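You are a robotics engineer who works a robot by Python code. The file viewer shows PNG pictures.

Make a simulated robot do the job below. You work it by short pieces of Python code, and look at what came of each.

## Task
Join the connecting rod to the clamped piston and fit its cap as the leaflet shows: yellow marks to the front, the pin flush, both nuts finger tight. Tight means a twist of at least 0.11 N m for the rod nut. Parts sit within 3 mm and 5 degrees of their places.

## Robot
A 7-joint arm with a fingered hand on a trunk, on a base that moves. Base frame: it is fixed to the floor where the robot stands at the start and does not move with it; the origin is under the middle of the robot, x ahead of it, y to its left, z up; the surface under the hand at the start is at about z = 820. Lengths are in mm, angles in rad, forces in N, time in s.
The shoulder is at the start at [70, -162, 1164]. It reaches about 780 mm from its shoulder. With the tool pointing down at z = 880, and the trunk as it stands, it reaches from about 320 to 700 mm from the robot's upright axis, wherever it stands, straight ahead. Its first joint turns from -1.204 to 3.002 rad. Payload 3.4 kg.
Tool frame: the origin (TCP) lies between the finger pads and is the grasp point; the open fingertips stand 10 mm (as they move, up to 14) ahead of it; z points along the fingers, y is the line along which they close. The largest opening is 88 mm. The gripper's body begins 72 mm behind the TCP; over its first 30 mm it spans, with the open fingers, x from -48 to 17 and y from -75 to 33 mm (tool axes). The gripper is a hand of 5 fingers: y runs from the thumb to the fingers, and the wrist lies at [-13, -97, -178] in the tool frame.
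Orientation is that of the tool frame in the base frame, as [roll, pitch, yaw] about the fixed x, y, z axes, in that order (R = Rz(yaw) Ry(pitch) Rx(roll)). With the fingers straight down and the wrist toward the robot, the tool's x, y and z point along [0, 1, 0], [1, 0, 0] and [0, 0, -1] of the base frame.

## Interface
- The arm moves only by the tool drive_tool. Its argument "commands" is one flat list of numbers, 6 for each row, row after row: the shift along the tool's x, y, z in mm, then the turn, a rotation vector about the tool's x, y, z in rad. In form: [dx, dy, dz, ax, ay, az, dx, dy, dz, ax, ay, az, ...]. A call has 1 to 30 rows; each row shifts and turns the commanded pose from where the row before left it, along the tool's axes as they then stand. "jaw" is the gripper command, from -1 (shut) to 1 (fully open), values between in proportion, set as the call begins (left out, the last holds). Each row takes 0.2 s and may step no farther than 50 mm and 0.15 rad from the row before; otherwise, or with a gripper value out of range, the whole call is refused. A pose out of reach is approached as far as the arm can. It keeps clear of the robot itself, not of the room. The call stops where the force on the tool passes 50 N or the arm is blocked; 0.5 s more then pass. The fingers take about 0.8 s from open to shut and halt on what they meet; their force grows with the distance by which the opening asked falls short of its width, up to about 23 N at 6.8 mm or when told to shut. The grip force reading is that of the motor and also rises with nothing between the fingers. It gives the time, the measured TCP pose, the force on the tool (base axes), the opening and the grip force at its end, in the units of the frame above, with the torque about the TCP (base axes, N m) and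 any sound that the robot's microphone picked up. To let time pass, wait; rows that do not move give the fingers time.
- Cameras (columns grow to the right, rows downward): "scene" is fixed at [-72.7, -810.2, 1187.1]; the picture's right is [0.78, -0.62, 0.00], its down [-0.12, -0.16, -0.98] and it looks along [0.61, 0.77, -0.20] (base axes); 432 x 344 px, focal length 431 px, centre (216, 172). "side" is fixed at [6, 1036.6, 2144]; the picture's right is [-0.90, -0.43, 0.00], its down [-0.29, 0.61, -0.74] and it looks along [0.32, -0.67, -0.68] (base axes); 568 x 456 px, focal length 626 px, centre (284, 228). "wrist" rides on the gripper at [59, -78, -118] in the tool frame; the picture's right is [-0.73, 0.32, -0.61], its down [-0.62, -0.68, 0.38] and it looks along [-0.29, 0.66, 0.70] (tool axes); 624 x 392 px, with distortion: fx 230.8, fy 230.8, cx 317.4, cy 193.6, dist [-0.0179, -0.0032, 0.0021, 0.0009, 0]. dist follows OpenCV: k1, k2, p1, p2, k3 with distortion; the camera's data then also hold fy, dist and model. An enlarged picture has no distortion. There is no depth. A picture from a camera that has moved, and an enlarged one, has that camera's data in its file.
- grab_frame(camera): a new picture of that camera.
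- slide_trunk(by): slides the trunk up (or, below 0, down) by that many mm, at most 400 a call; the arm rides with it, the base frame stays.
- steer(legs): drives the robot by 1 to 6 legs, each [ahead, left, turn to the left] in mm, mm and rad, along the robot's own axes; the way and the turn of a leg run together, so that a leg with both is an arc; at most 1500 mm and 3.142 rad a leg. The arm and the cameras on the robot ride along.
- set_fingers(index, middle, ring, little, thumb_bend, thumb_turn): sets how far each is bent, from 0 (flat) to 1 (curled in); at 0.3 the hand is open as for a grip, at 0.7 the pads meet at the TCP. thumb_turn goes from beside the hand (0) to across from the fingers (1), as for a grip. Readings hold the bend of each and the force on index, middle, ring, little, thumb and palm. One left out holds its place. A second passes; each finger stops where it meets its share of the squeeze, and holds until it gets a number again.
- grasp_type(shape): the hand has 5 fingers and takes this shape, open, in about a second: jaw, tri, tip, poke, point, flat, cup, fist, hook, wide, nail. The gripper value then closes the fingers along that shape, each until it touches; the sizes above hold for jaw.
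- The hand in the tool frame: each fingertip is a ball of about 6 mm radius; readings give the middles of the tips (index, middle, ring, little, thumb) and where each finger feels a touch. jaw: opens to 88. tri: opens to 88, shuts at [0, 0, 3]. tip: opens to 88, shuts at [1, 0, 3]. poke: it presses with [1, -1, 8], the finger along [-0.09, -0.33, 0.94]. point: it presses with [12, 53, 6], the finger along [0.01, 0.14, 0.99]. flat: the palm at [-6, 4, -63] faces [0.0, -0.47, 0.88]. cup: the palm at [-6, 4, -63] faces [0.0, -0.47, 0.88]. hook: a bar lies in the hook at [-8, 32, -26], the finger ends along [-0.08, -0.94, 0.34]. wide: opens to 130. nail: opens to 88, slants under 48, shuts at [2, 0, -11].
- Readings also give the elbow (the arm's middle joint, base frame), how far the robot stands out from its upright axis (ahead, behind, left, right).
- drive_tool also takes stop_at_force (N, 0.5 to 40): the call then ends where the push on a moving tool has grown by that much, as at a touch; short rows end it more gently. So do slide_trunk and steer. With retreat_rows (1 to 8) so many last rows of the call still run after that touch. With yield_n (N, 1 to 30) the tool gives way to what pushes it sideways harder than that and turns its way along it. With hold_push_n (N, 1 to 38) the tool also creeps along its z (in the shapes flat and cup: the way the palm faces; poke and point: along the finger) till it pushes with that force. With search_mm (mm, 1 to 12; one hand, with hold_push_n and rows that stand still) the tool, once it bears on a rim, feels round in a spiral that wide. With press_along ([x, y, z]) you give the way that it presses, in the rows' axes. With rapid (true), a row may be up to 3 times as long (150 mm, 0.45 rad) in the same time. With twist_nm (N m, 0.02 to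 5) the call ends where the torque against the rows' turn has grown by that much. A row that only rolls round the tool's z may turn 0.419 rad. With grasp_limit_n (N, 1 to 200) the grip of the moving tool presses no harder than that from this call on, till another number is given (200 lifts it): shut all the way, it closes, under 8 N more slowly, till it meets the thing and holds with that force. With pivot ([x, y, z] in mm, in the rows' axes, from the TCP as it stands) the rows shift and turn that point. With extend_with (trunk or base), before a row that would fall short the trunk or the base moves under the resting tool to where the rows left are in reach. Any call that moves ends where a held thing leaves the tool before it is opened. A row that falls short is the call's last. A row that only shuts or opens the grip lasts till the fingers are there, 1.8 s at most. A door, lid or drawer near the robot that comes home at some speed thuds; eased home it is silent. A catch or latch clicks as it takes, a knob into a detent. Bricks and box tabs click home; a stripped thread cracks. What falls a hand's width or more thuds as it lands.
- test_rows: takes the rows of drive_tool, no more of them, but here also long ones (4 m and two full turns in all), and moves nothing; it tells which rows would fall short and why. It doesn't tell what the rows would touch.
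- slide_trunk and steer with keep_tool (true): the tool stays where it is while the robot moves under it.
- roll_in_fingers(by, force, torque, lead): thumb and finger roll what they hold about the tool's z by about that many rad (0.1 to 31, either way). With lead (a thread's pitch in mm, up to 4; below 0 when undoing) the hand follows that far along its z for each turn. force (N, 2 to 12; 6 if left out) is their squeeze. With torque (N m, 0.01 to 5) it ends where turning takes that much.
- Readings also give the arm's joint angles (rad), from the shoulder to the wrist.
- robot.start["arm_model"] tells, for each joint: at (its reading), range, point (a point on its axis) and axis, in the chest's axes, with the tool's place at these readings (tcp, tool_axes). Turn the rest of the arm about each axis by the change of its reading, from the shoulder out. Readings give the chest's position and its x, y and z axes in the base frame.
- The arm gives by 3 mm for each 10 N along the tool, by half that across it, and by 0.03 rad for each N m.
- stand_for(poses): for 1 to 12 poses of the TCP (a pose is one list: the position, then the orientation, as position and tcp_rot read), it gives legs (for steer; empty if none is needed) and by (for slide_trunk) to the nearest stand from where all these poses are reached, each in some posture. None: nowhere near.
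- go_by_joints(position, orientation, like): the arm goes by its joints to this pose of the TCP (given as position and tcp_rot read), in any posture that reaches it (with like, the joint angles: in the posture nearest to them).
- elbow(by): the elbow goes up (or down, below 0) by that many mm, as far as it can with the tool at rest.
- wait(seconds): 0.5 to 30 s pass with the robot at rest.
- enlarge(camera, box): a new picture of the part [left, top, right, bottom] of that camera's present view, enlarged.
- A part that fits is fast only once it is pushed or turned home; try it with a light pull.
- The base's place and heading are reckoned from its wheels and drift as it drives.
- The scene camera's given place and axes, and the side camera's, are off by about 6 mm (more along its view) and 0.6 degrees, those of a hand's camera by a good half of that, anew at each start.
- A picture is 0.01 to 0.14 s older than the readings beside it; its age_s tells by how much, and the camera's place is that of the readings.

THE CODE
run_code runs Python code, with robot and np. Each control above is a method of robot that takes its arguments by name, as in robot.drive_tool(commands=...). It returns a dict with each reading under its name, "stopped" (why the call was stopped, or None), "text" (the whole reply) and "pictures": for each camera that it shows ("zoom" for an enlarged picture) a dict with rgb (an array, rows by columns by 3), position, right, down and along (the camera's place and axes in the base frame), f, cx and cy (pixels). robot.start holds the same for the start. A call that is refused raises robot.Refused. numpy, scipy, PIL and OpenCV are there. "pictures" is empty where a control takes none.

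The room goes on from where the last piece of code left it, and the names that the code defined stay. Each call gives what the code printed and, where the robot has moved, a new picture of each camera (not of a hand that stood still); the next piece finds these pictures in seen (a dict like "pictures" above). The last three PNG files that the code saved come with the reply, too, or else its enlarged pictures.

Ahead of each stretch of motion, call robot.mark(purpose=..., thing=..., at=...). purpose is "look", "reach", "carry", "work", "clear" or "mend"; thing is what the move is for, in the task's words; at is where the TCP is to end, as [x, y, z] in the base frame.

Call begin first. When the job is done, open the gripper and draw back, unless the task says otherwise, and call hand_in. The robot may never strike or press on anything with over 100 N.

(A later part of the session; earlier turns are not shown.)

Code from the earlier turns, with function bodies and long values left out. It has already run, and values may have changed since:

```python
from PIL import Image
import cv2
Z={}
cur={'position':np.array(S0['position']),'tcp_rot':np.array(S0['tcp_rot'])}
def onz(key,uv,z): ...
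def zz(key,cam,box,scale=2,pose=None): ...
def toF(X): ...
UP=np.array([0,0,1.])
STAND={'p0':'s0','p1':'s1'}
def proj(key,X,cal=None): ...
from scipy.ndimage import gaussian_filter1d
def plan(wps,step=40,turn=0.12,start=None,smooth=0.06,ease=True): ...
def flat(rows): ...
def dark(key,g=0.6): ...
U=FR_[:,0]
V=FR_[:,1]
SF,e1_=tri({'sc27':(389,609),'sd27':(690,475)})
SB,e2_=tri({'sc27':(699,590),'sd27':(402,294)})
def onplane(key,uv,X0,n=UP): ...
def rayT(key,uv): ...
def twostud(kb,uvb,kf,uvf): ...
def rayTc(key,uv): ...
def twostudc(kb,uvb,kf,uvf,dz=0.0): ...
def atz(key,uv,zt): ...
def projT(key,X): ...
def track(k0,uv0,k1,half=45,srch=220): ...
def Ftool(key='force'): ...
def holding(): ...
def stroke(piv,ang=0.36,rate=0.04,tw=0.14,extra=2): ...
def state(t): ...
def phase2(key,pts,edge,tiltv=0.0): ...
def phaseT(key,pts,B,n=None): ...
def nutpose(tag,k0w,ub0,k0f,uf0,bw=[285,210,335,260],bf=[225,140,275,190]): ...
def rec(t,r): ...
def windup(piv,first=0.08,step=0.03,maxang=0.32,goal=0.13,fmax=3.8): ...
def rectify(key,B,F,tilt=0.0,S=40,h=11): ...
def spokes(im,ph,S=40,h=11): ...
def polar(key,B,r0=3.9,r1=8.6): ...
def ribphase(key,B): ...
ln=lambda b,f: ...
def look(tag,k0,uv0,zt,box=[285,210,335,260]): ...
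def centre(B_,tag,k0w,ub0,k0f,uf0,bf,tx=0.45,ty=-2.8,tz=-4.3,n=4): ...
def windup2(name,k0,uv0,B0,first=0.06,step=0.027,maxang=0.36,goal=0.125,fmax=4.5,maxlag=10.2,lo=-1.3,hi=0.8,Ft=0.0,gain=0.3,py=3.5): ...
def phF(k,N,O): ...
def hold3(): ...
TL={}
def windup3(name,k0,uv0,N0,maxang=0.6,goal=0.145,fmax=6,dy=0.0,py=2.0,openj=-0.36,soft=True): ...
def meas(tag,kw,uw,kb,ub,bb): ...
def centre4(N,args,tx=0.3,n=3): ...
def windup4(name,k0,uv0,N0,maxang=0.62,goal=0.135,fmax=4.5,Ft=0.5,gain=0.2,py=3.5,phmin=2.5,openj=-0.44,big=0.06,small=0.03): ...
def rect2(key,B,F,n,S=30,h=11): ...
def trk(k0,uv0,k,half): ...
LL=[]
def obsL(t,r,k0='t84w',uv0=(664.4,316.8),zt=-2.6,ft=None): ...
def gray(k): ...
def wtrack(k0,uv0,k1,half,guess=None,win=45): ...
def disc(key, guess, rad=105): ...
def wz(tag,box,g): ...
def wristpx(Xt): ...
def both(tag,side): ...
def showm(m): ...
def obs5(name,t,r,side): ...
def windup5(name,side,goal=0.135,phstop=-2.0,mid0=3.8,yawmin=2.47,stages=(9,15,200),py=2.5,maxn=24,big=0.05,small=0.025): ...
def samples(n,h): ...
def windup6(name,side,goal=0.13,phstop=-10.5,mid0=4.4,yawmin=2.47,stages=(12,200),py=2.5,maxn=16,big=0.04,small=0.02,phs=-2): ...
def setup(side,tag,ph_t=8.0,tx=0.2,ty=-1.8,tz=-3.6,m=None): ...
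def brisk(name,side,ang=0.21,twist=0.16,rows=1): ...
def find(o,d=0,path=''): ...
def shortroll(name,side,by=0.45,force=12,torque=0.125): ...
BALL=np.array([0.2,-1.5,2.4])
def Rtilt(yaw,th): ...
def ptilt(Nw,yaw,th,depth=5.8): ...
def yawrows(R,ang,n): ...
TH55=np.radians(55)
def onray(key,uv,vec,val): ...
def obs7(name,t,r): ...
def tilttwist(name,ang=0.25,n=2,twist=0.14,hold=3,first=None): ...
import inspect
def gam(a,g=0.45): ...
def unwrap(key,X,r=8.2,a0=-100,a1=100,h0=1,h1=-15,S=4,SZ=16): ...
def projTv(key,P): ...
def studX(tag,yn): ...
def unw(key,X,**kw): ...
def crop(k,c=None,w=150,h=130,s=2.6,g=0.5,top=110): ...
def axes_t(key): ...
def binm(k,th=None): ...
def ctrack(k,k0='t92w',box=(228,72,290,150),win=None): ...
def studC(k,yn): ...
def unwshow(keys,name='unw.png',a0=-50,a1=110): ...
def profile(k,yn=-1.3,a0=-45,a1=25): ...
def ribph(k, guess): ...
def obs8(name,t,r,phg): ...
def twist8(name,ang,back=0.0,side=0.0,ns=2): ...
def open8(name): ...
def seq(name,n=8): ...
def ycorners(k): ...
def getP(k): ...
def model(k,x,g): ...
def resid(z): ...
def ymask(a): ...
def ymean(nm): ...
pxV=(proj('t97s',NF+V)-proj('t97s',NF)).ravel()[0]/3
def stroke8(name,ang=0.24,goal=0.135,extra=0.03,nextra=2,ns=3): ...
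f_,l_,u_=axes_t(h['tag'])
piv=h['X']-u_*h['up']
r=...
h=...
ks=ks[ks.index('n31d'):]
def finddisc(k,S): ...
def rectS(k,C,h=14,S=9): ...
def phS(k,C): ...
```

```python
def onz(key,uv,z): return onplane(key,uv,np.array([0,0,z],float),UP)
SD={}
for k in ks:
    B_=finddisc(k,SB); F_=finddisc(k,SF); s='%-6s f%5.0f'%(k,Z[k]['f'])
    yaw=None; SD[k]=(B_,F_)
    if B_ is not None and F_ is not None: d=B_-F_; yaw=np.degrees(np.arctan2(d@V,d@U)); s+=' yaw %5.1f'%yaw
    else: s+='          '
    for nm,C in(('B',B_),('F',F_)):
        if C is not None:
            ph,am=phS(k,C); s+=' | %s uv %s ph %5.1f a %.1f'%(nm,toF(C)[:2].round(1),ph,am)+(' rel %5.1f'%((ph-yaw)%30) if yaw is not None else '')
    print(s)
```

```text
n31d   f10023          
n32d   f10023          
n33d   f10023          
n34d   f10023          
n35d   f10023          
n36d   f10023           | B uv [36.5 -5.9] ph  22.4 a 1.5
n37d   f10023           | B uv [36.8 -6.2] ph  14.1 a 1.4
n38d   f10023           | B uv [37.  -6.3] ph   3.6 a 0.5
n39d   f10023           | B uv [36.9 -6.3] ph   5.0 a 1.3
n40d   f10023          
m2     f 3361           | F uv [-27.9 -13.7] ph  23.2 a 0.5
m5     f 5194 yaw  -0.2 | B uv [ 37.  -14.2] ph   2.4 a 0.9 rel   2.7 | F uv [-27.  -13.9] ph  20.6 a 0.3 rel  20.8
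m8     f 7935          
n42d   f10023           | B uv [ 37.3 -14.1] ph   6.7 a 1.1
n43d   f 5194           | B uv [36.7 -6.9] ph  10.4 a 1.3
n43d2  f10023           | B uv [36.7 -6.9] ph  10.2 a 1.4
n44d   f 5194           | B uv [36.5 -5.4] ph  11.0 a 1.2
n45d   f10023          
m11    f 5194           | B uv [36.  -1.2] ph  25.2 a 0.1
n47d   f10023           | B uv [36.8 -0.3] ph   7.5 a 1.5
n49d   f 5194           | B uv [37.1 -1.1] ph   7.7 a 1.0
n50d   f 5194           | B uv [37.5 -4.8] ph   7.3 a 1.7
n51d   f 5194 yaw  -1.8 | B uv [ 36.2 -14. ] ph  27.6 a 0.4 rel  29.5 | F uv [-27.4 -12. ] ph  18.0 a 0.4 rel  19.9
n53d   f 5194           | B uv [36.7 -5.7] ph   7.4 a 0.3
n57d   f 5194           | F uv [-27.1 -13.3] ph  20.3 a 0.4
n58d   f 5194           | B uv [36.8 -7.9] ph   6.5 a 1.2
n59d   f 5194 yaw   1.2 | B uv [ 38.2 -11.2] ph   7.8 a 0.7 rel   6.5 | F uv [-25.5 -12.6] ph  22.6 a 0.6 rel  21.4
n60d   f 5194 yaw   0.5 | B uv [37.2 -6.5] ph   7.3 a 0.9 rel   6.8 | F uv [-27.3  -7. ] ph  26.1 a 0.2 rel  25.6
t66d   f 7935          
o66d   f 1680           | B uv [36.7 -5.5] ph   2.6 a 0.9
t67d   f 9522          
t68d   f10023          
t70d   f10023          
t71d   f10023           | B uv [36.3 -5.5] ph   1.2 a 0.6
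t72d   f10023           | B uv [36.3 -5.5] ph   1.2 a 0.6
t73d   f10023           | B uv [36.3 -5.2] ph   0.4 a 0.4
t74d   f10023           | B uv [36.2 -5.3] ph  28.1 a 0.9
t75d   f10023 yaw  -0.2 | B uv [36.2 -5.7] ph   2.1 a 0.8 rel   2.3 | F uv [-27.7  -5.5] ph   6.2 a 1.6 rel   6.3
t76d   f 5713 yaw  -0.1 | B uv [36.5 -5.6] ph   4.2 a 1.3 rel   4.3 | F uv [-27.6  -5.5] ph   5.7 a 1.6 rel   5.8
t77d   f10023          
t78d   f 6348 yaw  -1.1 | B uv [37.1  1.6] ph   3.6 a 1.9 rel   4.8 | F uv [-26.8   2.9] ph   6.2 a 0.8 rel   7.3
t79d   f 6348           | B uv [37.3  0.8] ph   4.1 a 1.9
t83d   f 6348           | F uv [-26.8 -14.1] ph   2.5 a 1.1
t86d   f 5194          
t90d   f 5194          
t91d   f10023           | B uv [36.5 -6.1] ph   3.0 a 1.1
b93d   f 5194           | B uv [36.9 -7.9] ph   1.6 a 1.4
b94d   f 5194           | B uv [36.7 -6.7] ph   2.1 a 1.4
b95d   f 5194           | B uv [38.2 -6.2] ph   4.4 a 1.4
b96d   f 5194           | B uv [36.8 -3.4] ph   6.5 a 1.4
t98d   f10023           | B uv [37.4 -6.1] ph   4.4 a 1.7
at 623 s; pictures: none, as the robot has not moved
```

```python
def ftrack(k,k0,box,w=45):
    def prep(x):
        g=np.log(binm(x)+5); return (cv2.GaussianBlur(g,(0,0),1.0)-cv2.GaussianBlur(g,(0,0),8)).astype(np.float32)
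    a,b=prep(k0),prep(k); t=a[box[1]:box[3],box[0]:box[2]]
    m=cv2.matchTemplate(b,t,cv2.TM_CCOEFF_NORMED); mask=np.zeros(m.shape,np.uint8); mask[max(box[1]-w,0):box[1]+w,max(box[0]-w,0):box[0]+w]=1
    _,v,_,(i,j)=cv2.minMaxLoc(m,mask); sub=lambda l,c,r_: 0.5*(l-r_)/(l-2*c+r_)
    di=sub(m[j,i-1],m[j,i],m[j,i+1]) if 0<i<m.shape[1]-1 else 0; dj=sub(m[j-1,i],m[j,i],m[j+1,i]) if 0<j<m.shape[0]-1 else 0
    return np.array([i+di-box[0],j+dj-box[1]]),round(v,2)
IB=(335,28,440,88); TB=(255,255,335,345)
a=gam(np.asarray(Z['I_1']['rgb'])).copy()
for b in(IB,TB): cv2.rectangle(a,b[:2],b[2:],(255,0,0),1)
f_,l_,u_=axes_t('I_1')
for nm,P in(('I',BALL+l_*13),('T',BALL-l_*13),('N',BALL)):
    uv=projT('I_1',P)[0]/2; cv2.circle(a,(int(uv[0]),int(uv[1])),4,(0,255,0),-1)
    print(nm,uv.round(1),'per mm fwd',((projT('I_1',P+f_)[0]/2)-uv).round(1),'left',((projT('I_1',P+l_)[0]/2)-uv).round(1),'up',((projT('I_1',P+u_)[0]/2)-uv).round(1))
Image.fromarray(cv2.resize(a,None,fx=2,fy=2)).save('cmp.png')
JI=np.c_[[(projT('I_1',BALL+l_*13+d)[0]-projT('I_1',BALL+l_*13)[0])/2 for d in(f_,l_,u_)]].T
JT=np.c_[[(projT('I_1',BALL-l_*13+d)[0]-projT('I_1',BALL-l_*13)[0])/2 for d in(f_,l_,u_)]].T
JN=np.c_[[(projT('I_1',BALL-u_*6+d)[0]-projT('I_1',BALL-u_*6)[0])/2 for d in(f_,l_,u_)]].T
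N0=ctrack('I_1')[0]
for n in 'IJKM':
    for h in TL[n]:
        if min(h['ff'])<3: continue
        k=h['tag']; dI,qI=ftrack(k,'I_1',IB); dT,qT=ftrack(k,'I_1',TB); dN=ctrack(k)[0]-N0
        cI,cT,cN=[np.linalg.solve(J_[:,[1,2]],d) for J_,d in((JI,dI),(JT,dT),(JN,dN))]
        print('%-5s %-6s Tz %5.2f F %-18s ff %4.1f %4.1f | as (left,up): I %s T %s N %s | q %.2f %.2f'%(k,h['t'],h['Tz'],h['F'],*h['ff'],cI.round(2),cT.round(2),cN.round(2),qI,qT))
print(np.linalg.solve(JN[:,[1,2]],JN[:,0]),np.linalg.solve(JI[:,[1,2]],JI[:,0]),np.linalg.solve(JT[:,[1,2]],JT[:,0]))
```

```text
I [369.4  86.3] per mm fwd [-0.9  6.1] left [ 3.4 -8. ] up [9.9 3.3]
T [271.2 317.7] per mm fwd [-0.5  5.6] left [ 4.2 -9.8] up [10.9  3.9]
N [322.8 195.9] per mm fwd [-0.7  5.9] left [ 3.8 -8.8] up [10.4  3.6]
I_0   g7     Tz -0.02 F [ 0.3 -2.3  0.2]   ff  6.1  8.0 | as (left,up): I [ 1.11 -0.34] T [-1.86  0.14] N [ 0.22 -0.06] | q 0.95 0.92
I_1   g200   Tz  0.03 F [ 1.2 -1.5  0. ]   ff 21.3 22.4 | as (left,up): I [-0.  0.] T [0. 0.] N [-0.  0.] | q 1.00 1.00
I_2   twist  Tz  0.10 F [0.4 1.7 1.6]      ff 24.4 22.8 | as (left,up): I [ 0.07 -0.07] T [-0.13  0.81] N [-0.41  0.56] | q 0.83 0.60
I_3   hold   Tz  0.12 F [-0.5  2.   0.5]   ff 24.5 22.5 | as (left,up): I [ 0.16 -0.05] T [-0.02  0.83] N [-0.31  0.62] | q 0.83 0.61
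I_4   hold   Tz  0.12 F [ 0.4  2.4 -0.1]   ff 25.0 22.7 | as (left,up): I [ 0.21 -0.08] T [0.08 0.69] N [-0.19  0.54] | q 0.84 0.62
I_5   hold   Tz  0.13 F [0.3 2.4 0.4]      ff 25.0 22.9 | as (left,up): I [ 0.2  -0.08] T [0.09 0.68] N [-0.2   0.55] | q 0.84 0.62
J_0   g7     Tz  0.02 F [1.1 0.2 0.6]      ff  6.9  7.1 | as (left,up): I [ 1.22 -0.5 ] T [-2.    0.48] N [ 0.47 -0.11] | q 0.82 0.65
J_1   g200   Tz  0.05 F [ 1.3 -0.  -0.2]   ff 21.0 21.4 | as (left,up): I [ 0.81 -0.45] T [0.15 0.29] N [ 0.51 -0.1 ] | q 0.84 0.83
J_2   twist  Tz  0.10 F [ 4.9  0.9 -0.1]   ff 21.4 20.7 | as (left,up): I [ 1.06 -0.48] T [0.45 1.01] N [ 2.62 -0.57] | q 0.62 0.62
K_1   g7     Tz -0.02 F [0.6 0.4 1. ]      ff  7.0  6.3 | as (left,up): I [ 1.55 -0.84] T [-2.06  0.24] N [ 0.19 -0.64] | q 0.82 0.67
K_2   g200   Tz -0.02 F [-2.7 -0.2  0.9]   ff 20.3 20.8 | as (left,up): I [ 0.14 -0.65] T [ 1.44 -0.63] N [-1.31 -0.38] | q 0.81 0.87
K_3   twist  Tz -0.08 F [-4.4 -0.9  0.1]   ff 23.3 17.5 | as (left,up): I [-3.53 -0.7 ] T [ 4.43 -1.06] N [ 1.06 -3.29] | q 0.66 0.66
M_3   g7     Tz  0.00 F [ 1.2 -0.  -0.7]   ff  5.5  5.4 | as (left,up): I [1.82 0.12] T [-3.04  0.78] N [0.3  0.02] | q 0.85 0.88
M_4   g200   Tz  0.01 F [ 0.2 -0.4 -0.5]   ff 20.0 20.3 | as (left,up): I [ 0.86 -0.09] T [-0.4   0.69] N [ 0.33 -0.11] | q 0.86 0.94
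M_5   twist  Tz -0.01 F [-2.4  0.3  1.4]   ff 19.4 19.0 | as (left,up): I [ 0.48 -0.28] T [0.94 0.28] N [-1.71  0.42] | q 0.81 0.63
[-0.607  0.192] [-0.7    0.149] [-0.514  0.149]
at 623 s; pictures: cmp.png
```

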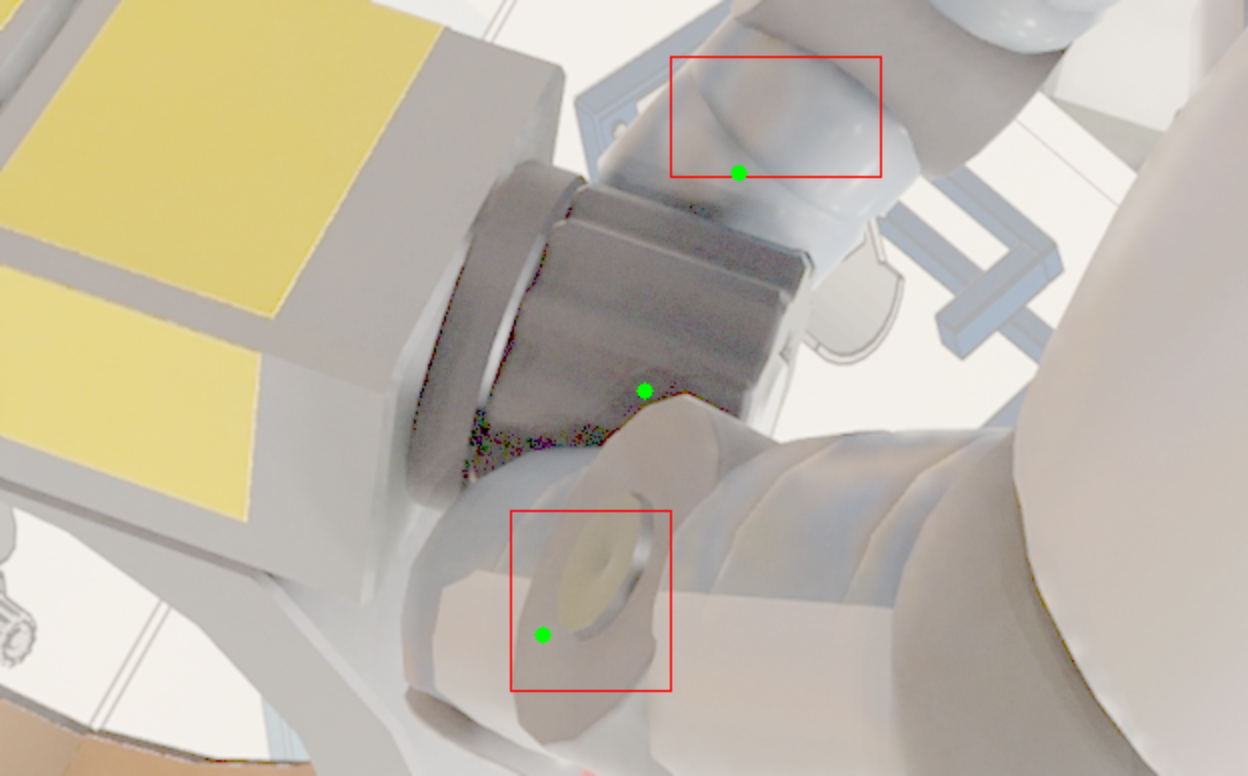

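```python
robot.mark(purpose='work',thing='second rod nut',at=[506,-92,1028])
pT=np.array([506.4,-91.2,1028.6])-V*0.7
rows,path=plan([(pT,Rtilt(2.99,TH55))],4,0.04,smooth=0.06,ease=True); rows=np.r_[rows,np.zeros((2,6))]; print(len(rows))
r=robot.drive_tool(commands=flat(rows),twist_nm=0.04)
h=obs8('N','open',r,9)
Image.fromarray(np.hstack([gam(np.asarray(Z[k]['rgb'])) for k in ['M_2',h['tag']]])).save('cmp.png')
```

```text
9
open   t624.6 yaw 2.997 Tz  0.04 F(fwd,y,up) [ 0.1  0.3 -0.2] ff 0.0 0.0 app.fwd -7.90 up 6.1 ph (np.float64(7.9), np.float32(14.5)) q 0.99 [0.2, 19.0, 3.6] [-0.6, -20.4, 2.0] [505.2, -95.5, 1029.8]
at 625 s; pictures: scene, wrist, side, cmp.png
```

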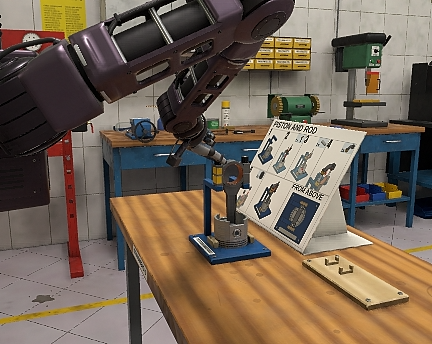

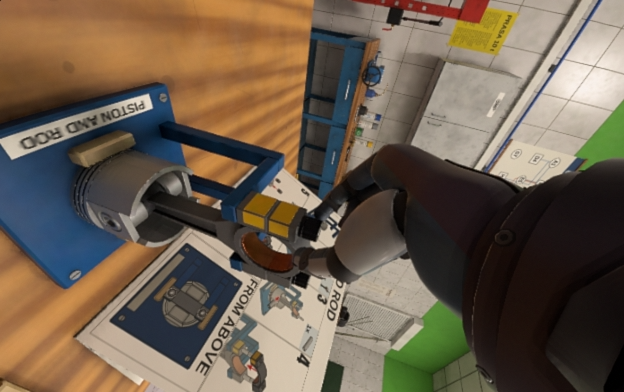

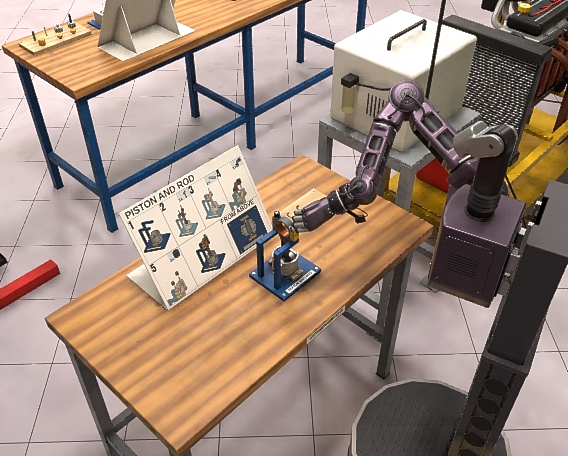

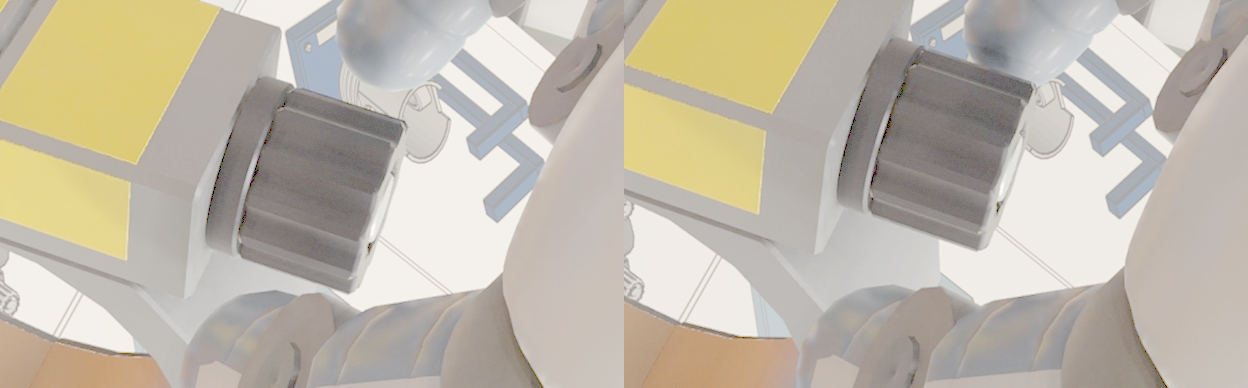

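```python
f_,l_,u_=axes_t(h['tag'])
h=obs8('N','open',robot.drive_tool(commands=flat(np.array([np.r_[l_*1.9-u_*0.3+f_*0.2,0,0,0]]*2+[np.zeros(6)])),stop_at_force=6),8.5)
zz('t99s','scene',[195,138,235,172],3,'p98')
print('rod dv vs t92s',(ymean('t99s')-ymean('t92s'))/pxV)
Image.fromarray(np.hstack([gam(np.asarray(Z[k]['rgb'])) for k in ['M_2',h['tag']]])).save('cmp.png')
```

```text
open   t625.4 yaw 2.995 Tz  0.01 F(fwd,y,up) [0.5 0.4 0.6] ff 0.0 0.0 app.fwd -2.13 up 5.8 ph (np.float64(9.1), np.float32(14.8)) q 1.00 [0.2, 19.0, 3.6] [-0.6, -20.4, 2.0] [506.5, -92.4, 1027.9] 
rod dv vs t92s -2.9106265488120986
at 625 s; pictures: scene, wrist, side, t99s.png, cmp.png
```

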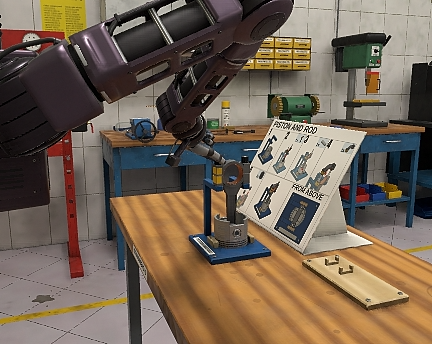

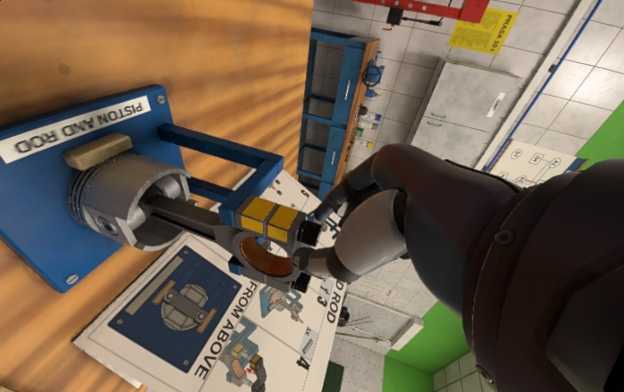

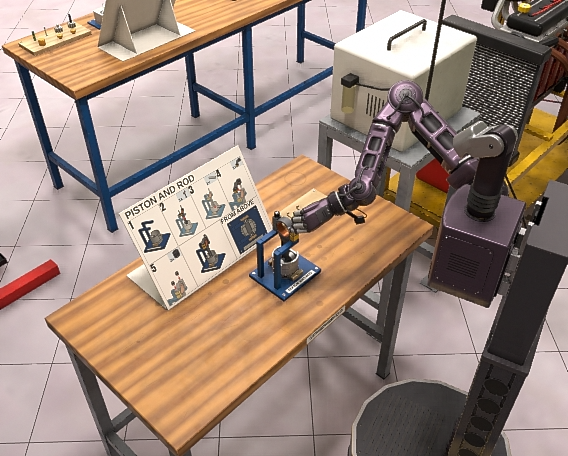

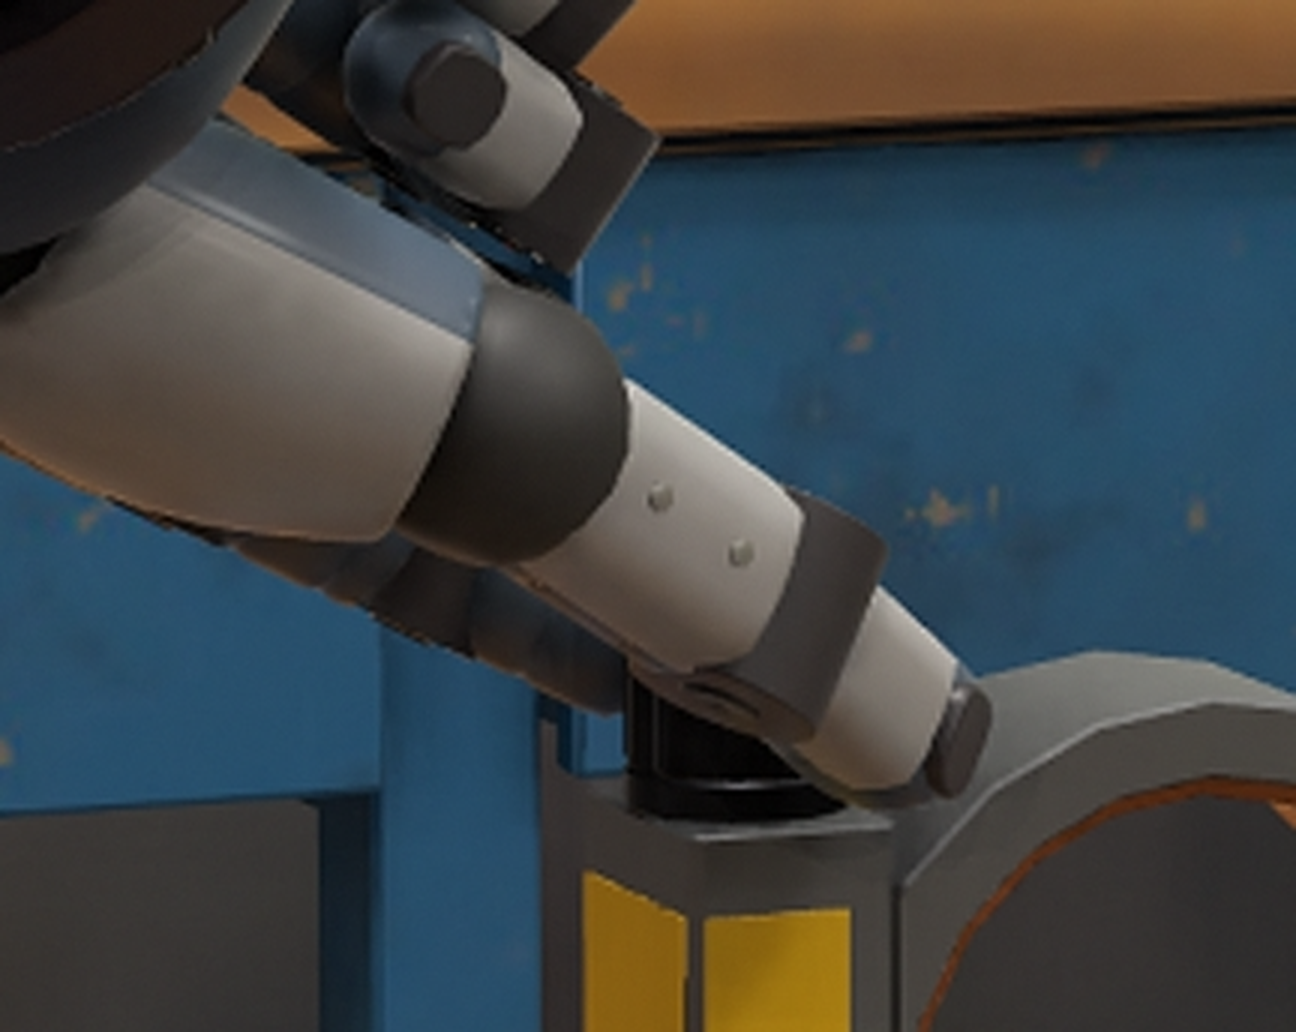

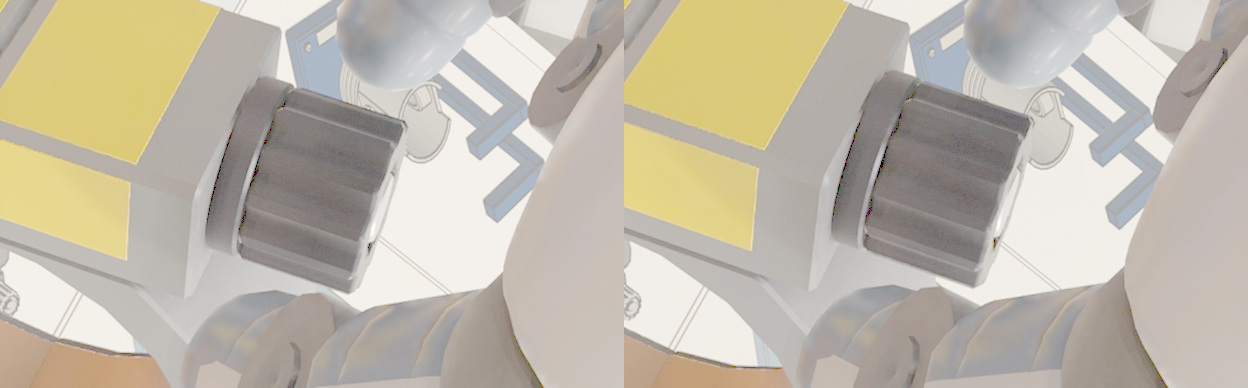

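```python
def eoff(k):
    dI,qI=ftrack(k,'I_1',IB); dT,qT=ftrack(k,'I_1',TB); dN=ctrack(k)[0]-N0
    cI,cT,cN=[np.linalg.solve(J_[:,[1,2]],d) for J_,d in((JI,dI),(JT,dT),(JN,dN))]
    e=-(cN[0]-(cI[0]+cT[0])/2)/0.607
    print('        e %.2f  I %s T %s N %s q %.2f %.2f'%(e,cI.round(2),cT.round(2),cN.round(2),qI,qT)); return e
def obs9(name,t,r,phg):
    h=obs8(name,t,r,phg); h['e']=eoff(h['tag']) if min(h['ff'])>2 else None; return h
f_,l_,u_=axes_t(h['tag'])
h=obs9('N','g7',robot.drive_tool(commands=flat(np.array([np.r_[l_*0.7,0,0,0],np.zeros(6),np.zeros(6)])),jaw=-1,grasp_limit_n=7),9)
for k in ['I_0','J_0','K_1','M_3']: print(k,end=''); eoff(k)
Image.fromarray(np.hstack([gam(np.asarray(Z[k]['rgb'])) for k in ['I_0',h['tag']]])).save('cmp.png')
```

```text
g7     t627.8 yaw 2.995 Tz  0.02 F(fwd,y,up) [1.5 0.1 2.3] ff 5.6 5.6 app.fwd -0.03 up 5.7 ph (np.float64(9.9), np.float32(13.3)) q 0.98 [1.5, 9.4, 2.9] [-0.1, -13.4, 2.1] [507.0, -91.5, 1029.0] 
        e -1.14  I [ 1.24 -0.4 ] T [-3.28  0.63] N [-0.33 -0.27] q 0.94 0.89
I_0        e -0.99  I [ 1.11 -0.34] T [-1.86  0.14] N [ 0.22 -0.06] q 0.95 0.92
J_0        e -1.43  I [ 1.22 -0.5 ] T [-2.    0.48] N [ 0.47 -0.11] q 0.82 0.65
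K_1        e -0.74  I [ 1.55 -0.84] T [-2.06  0.24] N [ 0.19 -0.64] q 0.82 0.67
M_3        e -1.50  I [1.82 0.12] T [-3.04  0.78] N [0.3  0.02] q 0.85 0.88
at 628 s; pictures: scene, wrist, side, cmp.png
```

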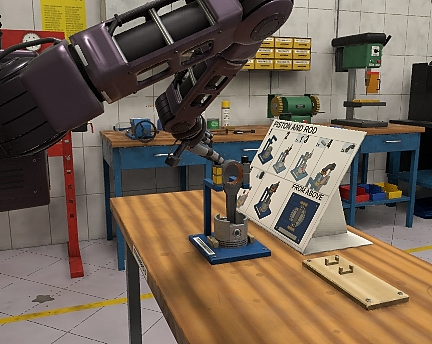

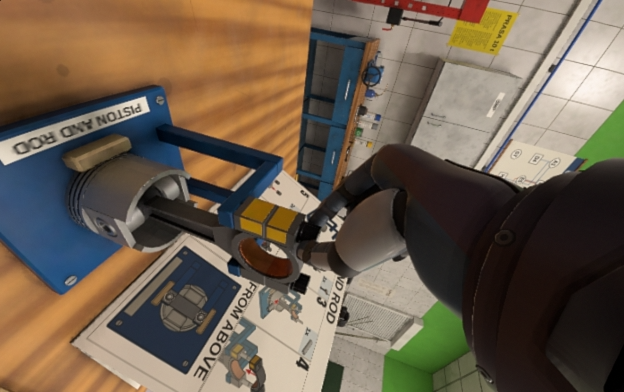

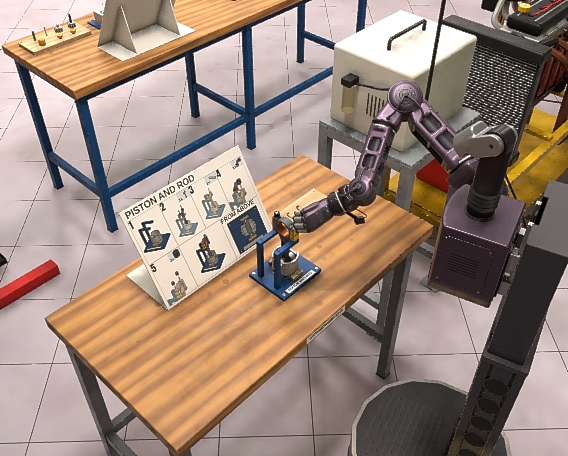

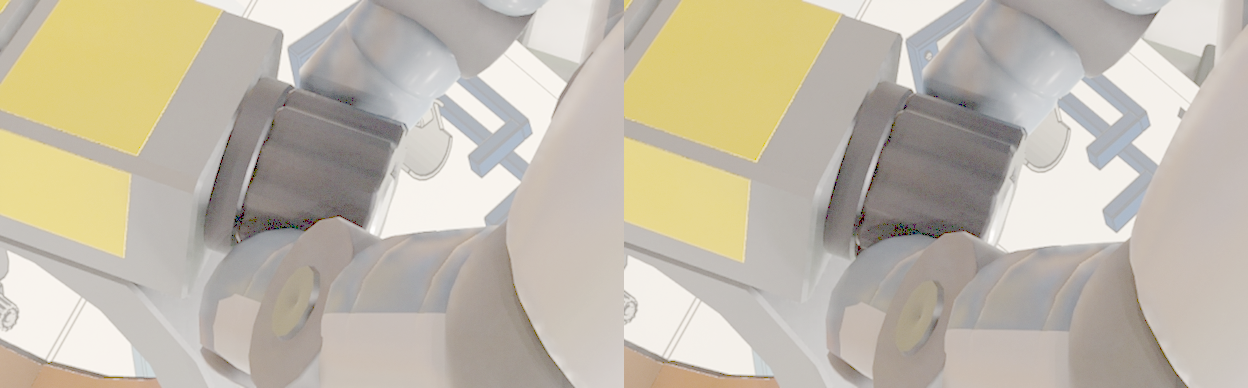

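```python
def slowstroke(name,ang=0.24,n=5,twist=0.13,still=2,ns=4,fw=0.0,opn=True):
    H=TL[name]
    h=obs9(name,'g200',robot.drive_tool(commands=[0]*24,jaw=-1,grasp_limit_n=200),H[-1]['ph'])
    ok=lambda h,lim=1.6: h['e'] is not None and min(h['ff'])>15 and abs(h['F'][0])<3.5 and abs(h['e'])<lim
    if not ok(h,1.1): open8(name); return None
    f_,l_,u_=axes_t(h['tag']); piv=h['X']-u_*h['up']; y0=h['yaw']; p0=h['ph']
    rows=np.array([np.r_[f_*fw/n,-u_*ang/n]]*n+[np.r_[0,0,0,-u_*0.001]]*still)
    r=robot.drive_tool(commands=flat(rows),pivot=[float(x) for x in piv],twist_nm=twist)
    h=obs9(name,'twist',r,p0-0.78*np.degrees(y0-r['tcp_rot'][2]%(2*np.pi))); tz=[h['Tz']]
    for i in range(ns):
        if not ok(h): break
        h=obs9(name,'hold',robot.wait(seconds=0.5),h['ph']); tz.append(h['Tz'])
    print('mean %.3f of %d'%(np.mean(tz),len(tz)))
    if opn or not ok(h): open8(name)
    return tz
h=obs9('N','wait',robot.wait(seconds=0.7),10); print(cur.get('mean force'))
slowstroke('N',ns=2,opn=False); seq('N',8)
```

```text
wait   t628.5 yaw 2.995 Tz -0.03 F(fwd,y,up) [ 1.5 -0.4  1.5] ff 5.9 6.0 app.fwd 0.04 up 5.7 ph (np.float64(10.0), np.float32(13.9)) q 0.99 [1.5, 9.4, 2.9] [-0.5, -13.8, 3.1] [506.8, -91.6, 1029.1] 
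        e -0.35  I [ 1.29 -0.43] T [-2.37  0.24] N [-0.33 -0.25] q 0.94 0.89
[1.43, -0.34, 1.36]
g200   t629.4 yaw 2.995 Tz -0.01 F(fwd,y,up) [ 1.5 -0.4  0.6] ff 19.3 20.7 app.fwd -0.57 up 5.8 ph (np.float64(9.0), np.float32(14.1)) q 0.99 [1.6, 8.3, 3.2] [-0.2, -12.5, 2.3] [506.9, -91.8, 1029.0] 
        e 0.41  I [ 0.86 -0.19] T [-0.3   0.22] N [ 0.03 -0.2 ] q 0.89 0.95
twist  t631.5 yaw 2.753 Tz  0.04 F(fwd,y,up) [-4.2  0.1  0.4] ff 20.4 19.9 app.fwd 2.55 up 5.4 ph (np.float64(-3.9), np.float32(7.9)) q 0.94 [1.6, 8.3, 3.2] [1.9, -11.7, 3.0] [503.7, -89.3, 1028.5] 
        e 4.29  I [ 0.31 -0.15] T [ 1.45 -0.89] N [-1.73  0.3 ] q 0.80 0.77
mean 0.040 of 1
opened t633.1 yaw 2.751 Tz  0.01 F(fwd,y,up) [-0.1  0.3 -0.4] ff 0.0 0.0 app.fwd 0.24 up 5.4 ph (np.float64(-3.0), np.float32(10.2)) q 0.96 [0.6, 19.0, 2.5] [-0.1, -20.6, 2.4] [507.0, -90.5, 1028.5]
at 633 s; pictures: scene, wrist, side, seq.png
```

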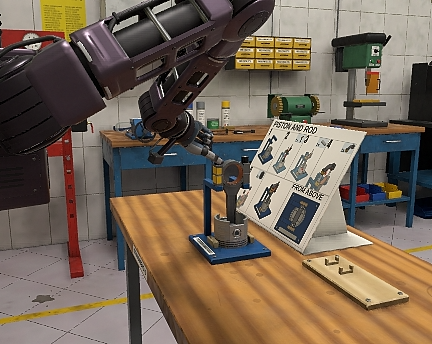

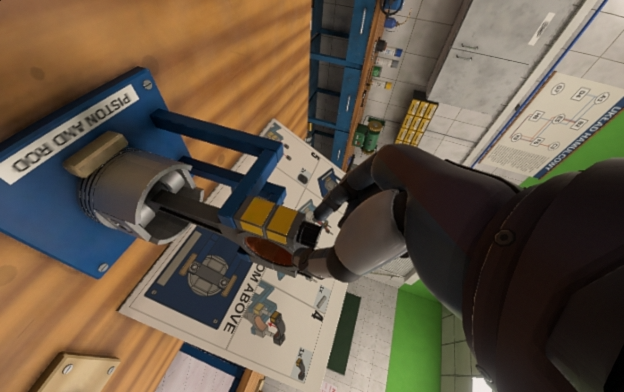

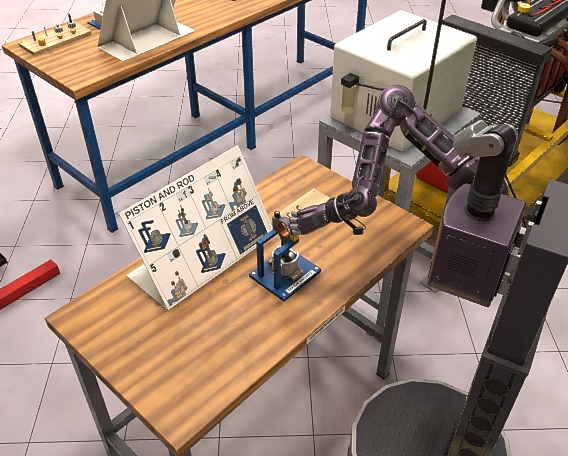

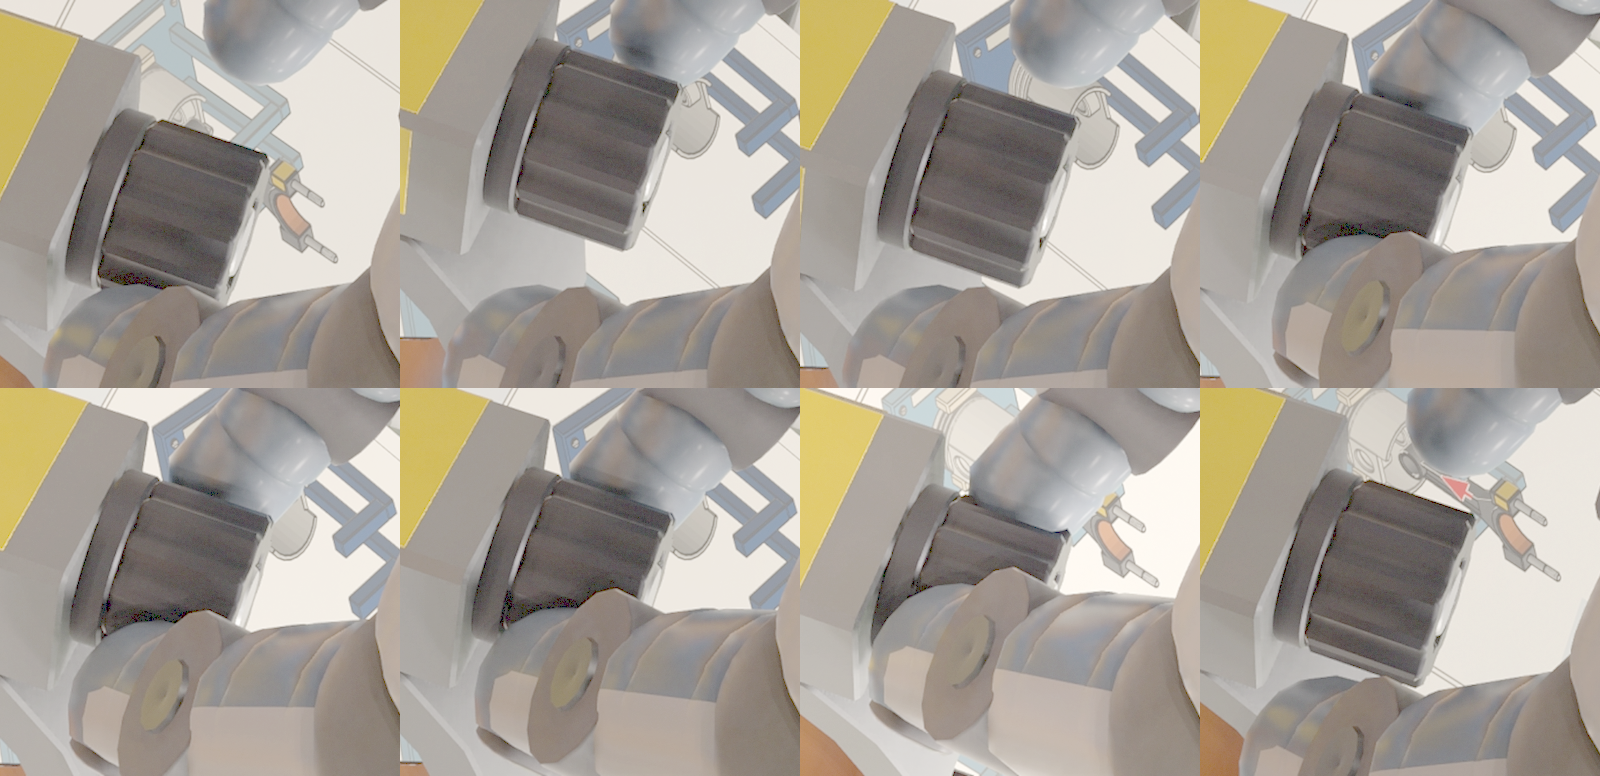

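```python
STAND['p100']='s2'
zz('b100s','scene',[205,140,262,195],3,'p100'); zz('b100d','side',[262,195,312,250],2,'p100')
def edge_x(k,x0,y0,y1,w=9):
    g=np.asarray(Z[k]['rgb']).astype(float).mean(2)[y0:y1].mean(0); d=np.abs(np.gradient(gaussian_filter1d(g,0.8))); s=slice(x0-w,x0+w+1); i=np.argmax(d[s])+x0-w
    ww=d[i-2:i+3]**2; return float((np.arange(i-2,i+3)*ww).sum()/ww.sum())
def rodyaw(k):
    a=np.asarray(Z[k]['rgb']).astype(float); y=((a[...,0]+a[...,1])/2-a[...,2])/(a.sum(2)/3+10)
    row=y[232:262].mean(0); xs=np.arange(125,150); d=-np.gradient(row)[xs]; i=np.argmax(d); ww=np.clip(d[i-2:i+3],0,None)**2; xf=(xs[i-2:i+3]*ww).sum()/ww.sum()
    xb=edge_x(k,316,215,262,7)
    return xf,xb
Pf=SF+U*5.4-V*10.3-UP*48; Pb=SB+U*8-V*10.3-UP*48
sv=lambda P:(proj('b93s',P+V)-proj('b93s',P)).ravel()[0]/3; su=lambda P:(proj('b93s',P+U)-proj('b93s',P)).ravel()[0]/3
print(sv(Pf),sv(Pb),su(Pf),su(Pb))
def ryaw(k):
    xf,xb=rodyaw(k); return np.degrees(((xb-RY0[1])/sv(Pb)-(xf-RY0[0])/sv(Pf))/66.6),(xf-RY0[0])/sv(Pf)
RY0=rodyaw('b98s')
def hyaw(k): R=Z[k]['tcp'][1]; y=R[:,1]; return np.degrees(np.arctan2(y@V,y@U))-90
for ks_,kd,kws in [('b93s','b93d',[('I_open',-2),('J_pre',4)]),('b94s','b94d',[('J_open',-12),('K_0',3)]),('b96s','b96d',[('M_1',8),('M_2',8)]),('b98s','t98d',[('M_6',-4),('N_1',8),('N_2',9)]),('b100s','b100d',[(TL['N'][-1]['tag'],-3)])]:
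    ry,dv=ryaw(ks_); pb=phS(kd,finddisc(kd,SB))[0]
    print(ks_,np.round(rodyaw(ks_),2),'rod yaw %.2f dv %.1f  back nut ph %.1f rel %.1f'%(ry,dv,pb,pb-ry),[(k,round(hyaw(k)-ribph(k,g)[0]-ry,1)) for k,g in kws])
```

```text
-1.059472299704017 -1.2012629360081064 2.6812980393084445 2.5529880753645102
b93s [137.36 317.22] rod yaw -2.96 dv 3.7  back nut ph 1.6 rel 4.6 [('I_open', np.float64(0.4)), ('J_pre', np.float64(-1.0))]
b94s [136.74 315.76] rod yaw -2.42 dv 4.3  back nut ph 2.1 rel 4.5 [('J_open', np.float64(-2.6)), ('K_0', np.float64(-0.9))]
b96s [140.35 313.32] rod yaw 2.25 dv 0.9  back nut ph 6.5 rel 4.3 [('M_1', np.float64(-1.4)), ('M_2', np.float64(-1.3))]
b98s [141.32 317.57] rod yaw 0.00 dv -0.0  back nut ph 4.4 rel 4.4 [('M_6', np.float64(-0.9)), ('N_1', np.float64(1.5)), ('N_2', np.float64(0.3))]
b100s [140.74 317.72] rod yaw -0.58 dv 0.5  back nut ph 3.8 rel 4.4 [('N_7', np.float64(-0.9))]
at 633 s; pictures: b100s.png, b100d.png
```

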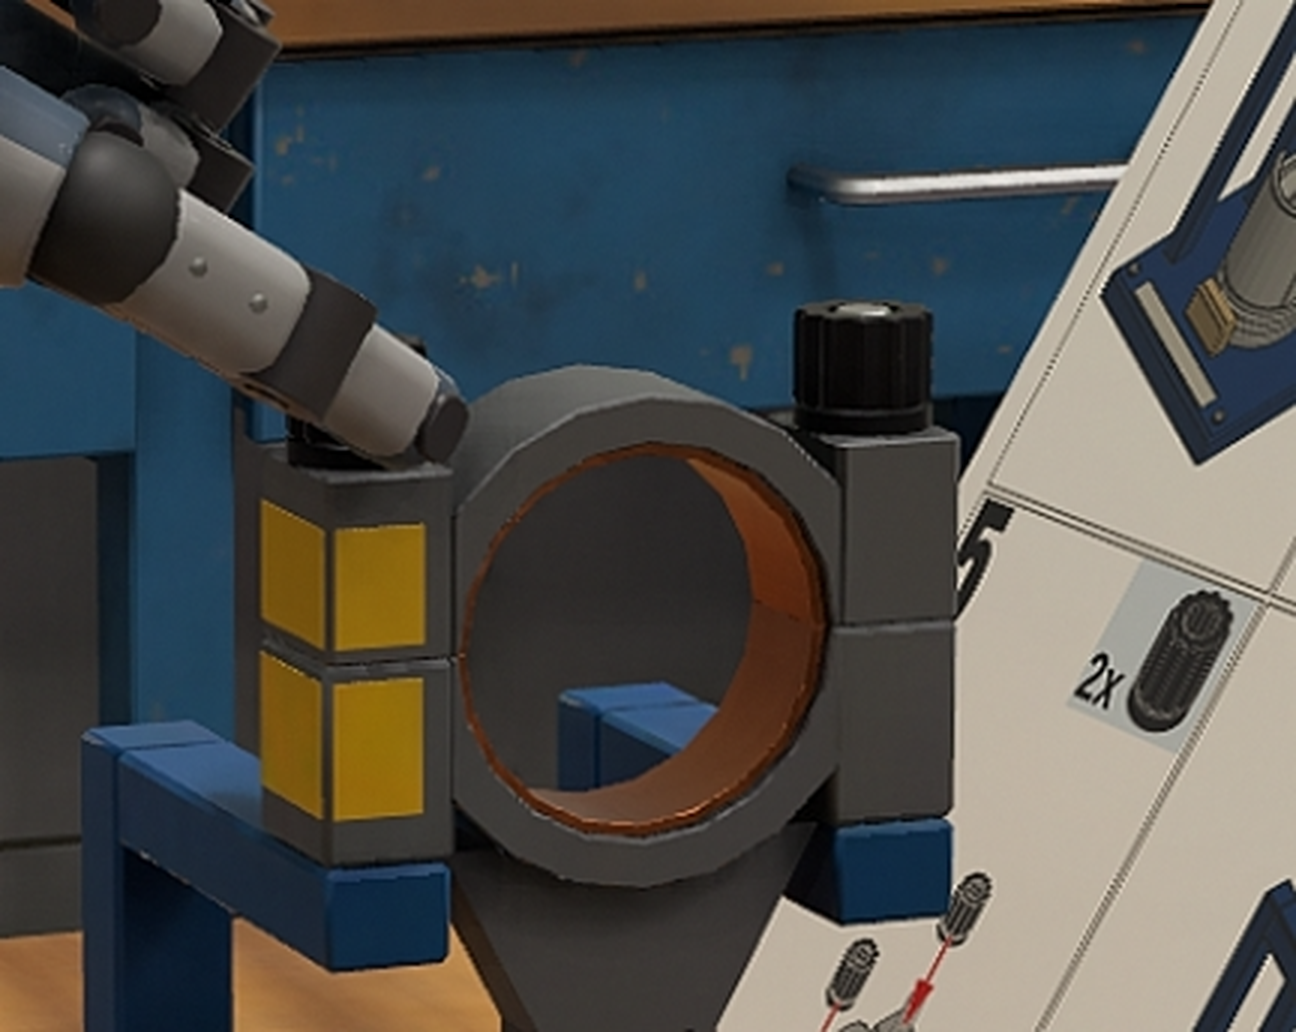

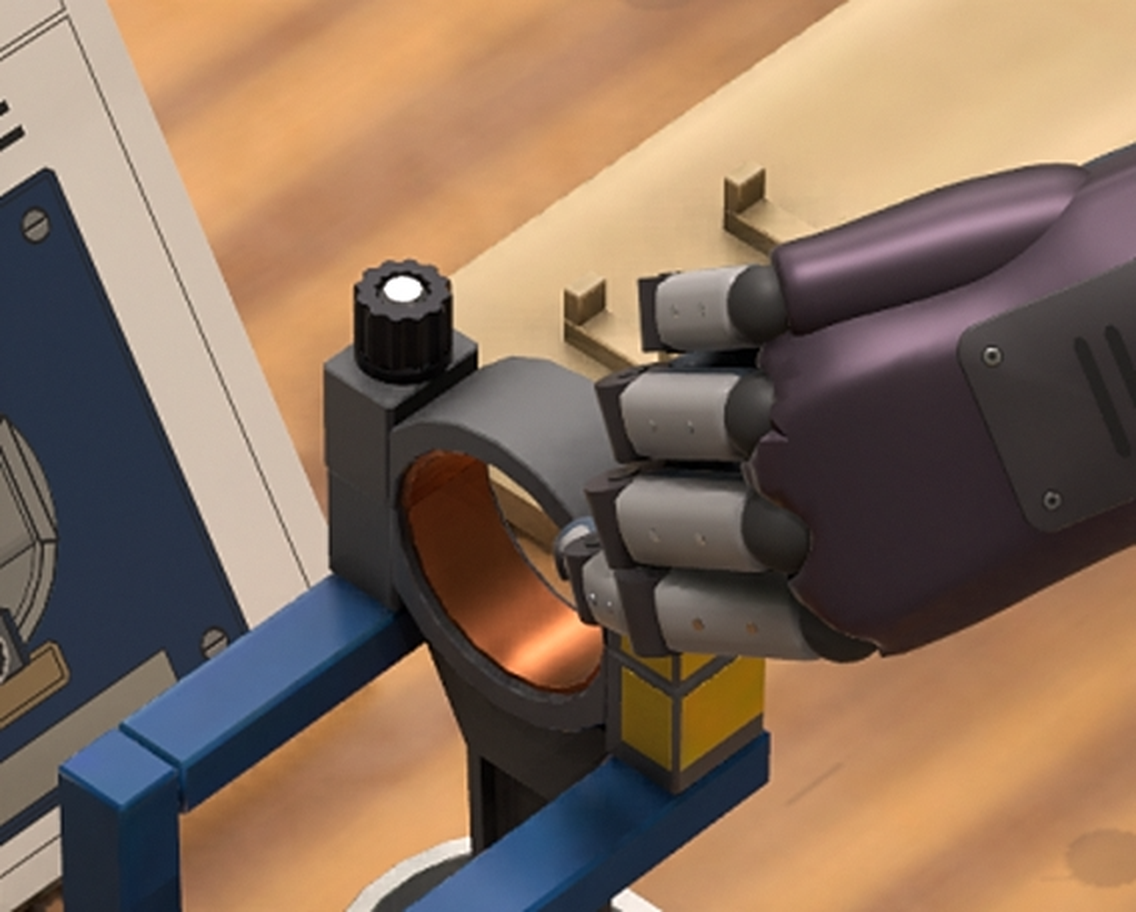

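```python
robot.mark(purpose='work',thing='second rod nut',at=[506,-91,1028])
h=TL['N'][-1]; f_,l_,u_=axes_t(h['tag']); piv=h['X']-u_*h['up']
TL['O']=[]
rows=np.array([np.r_[f_*0.3-u_*0.3,u_*0.13]]*2+[np.zeros(6)])
h=obs9('O','open',robot.drive_tool(commands=flat(rows),pivot=[float(x) for x in piv],stop_at_force=8),11)
if -3<h['fwd']<1.5 and 4.8<h['up']<7:
    h=obs9('O','g7',robot.drive_tool(commands=[0]*18,jaw=-1,grasp_limit_n=7),h['ph'])
seq('O',4)
```

```text
open   t634.2 yaw 3.021 Tz  0.01 F(fwd,y,up) [-0.4  0.3 -0.4] ff 0.0 0.0 app.fwd -0.10 up 6.0 ph (np.float64(11.7), np.float32(13.2)) q 0.99 [0.6, 19.0, 2.5] [-0.1, -20.6, 2.4] [506.9, -90.9, 1028.1] 
g7     t636.1 yaw 3.016 Tz -0.04 F(fwd,y,up) [-0.4  0.2  0.2] ff 7.0 6.8 app.fwd 0.18 up 6.0 ph (np.float64(11.5), np.float32(12.8)) q 0.98 [0.7, 9.3, 2.6] [0.7, -14.0, 3.5] [506.6, -90.7, 1028.0] 
        e -1.06  I [ 0.1 -0.2] T [-2.29  0.02] N [-0.45  0.46] q 0.82 0.90
at 636 s; pictures: scene, wrist, side, seq.png
```

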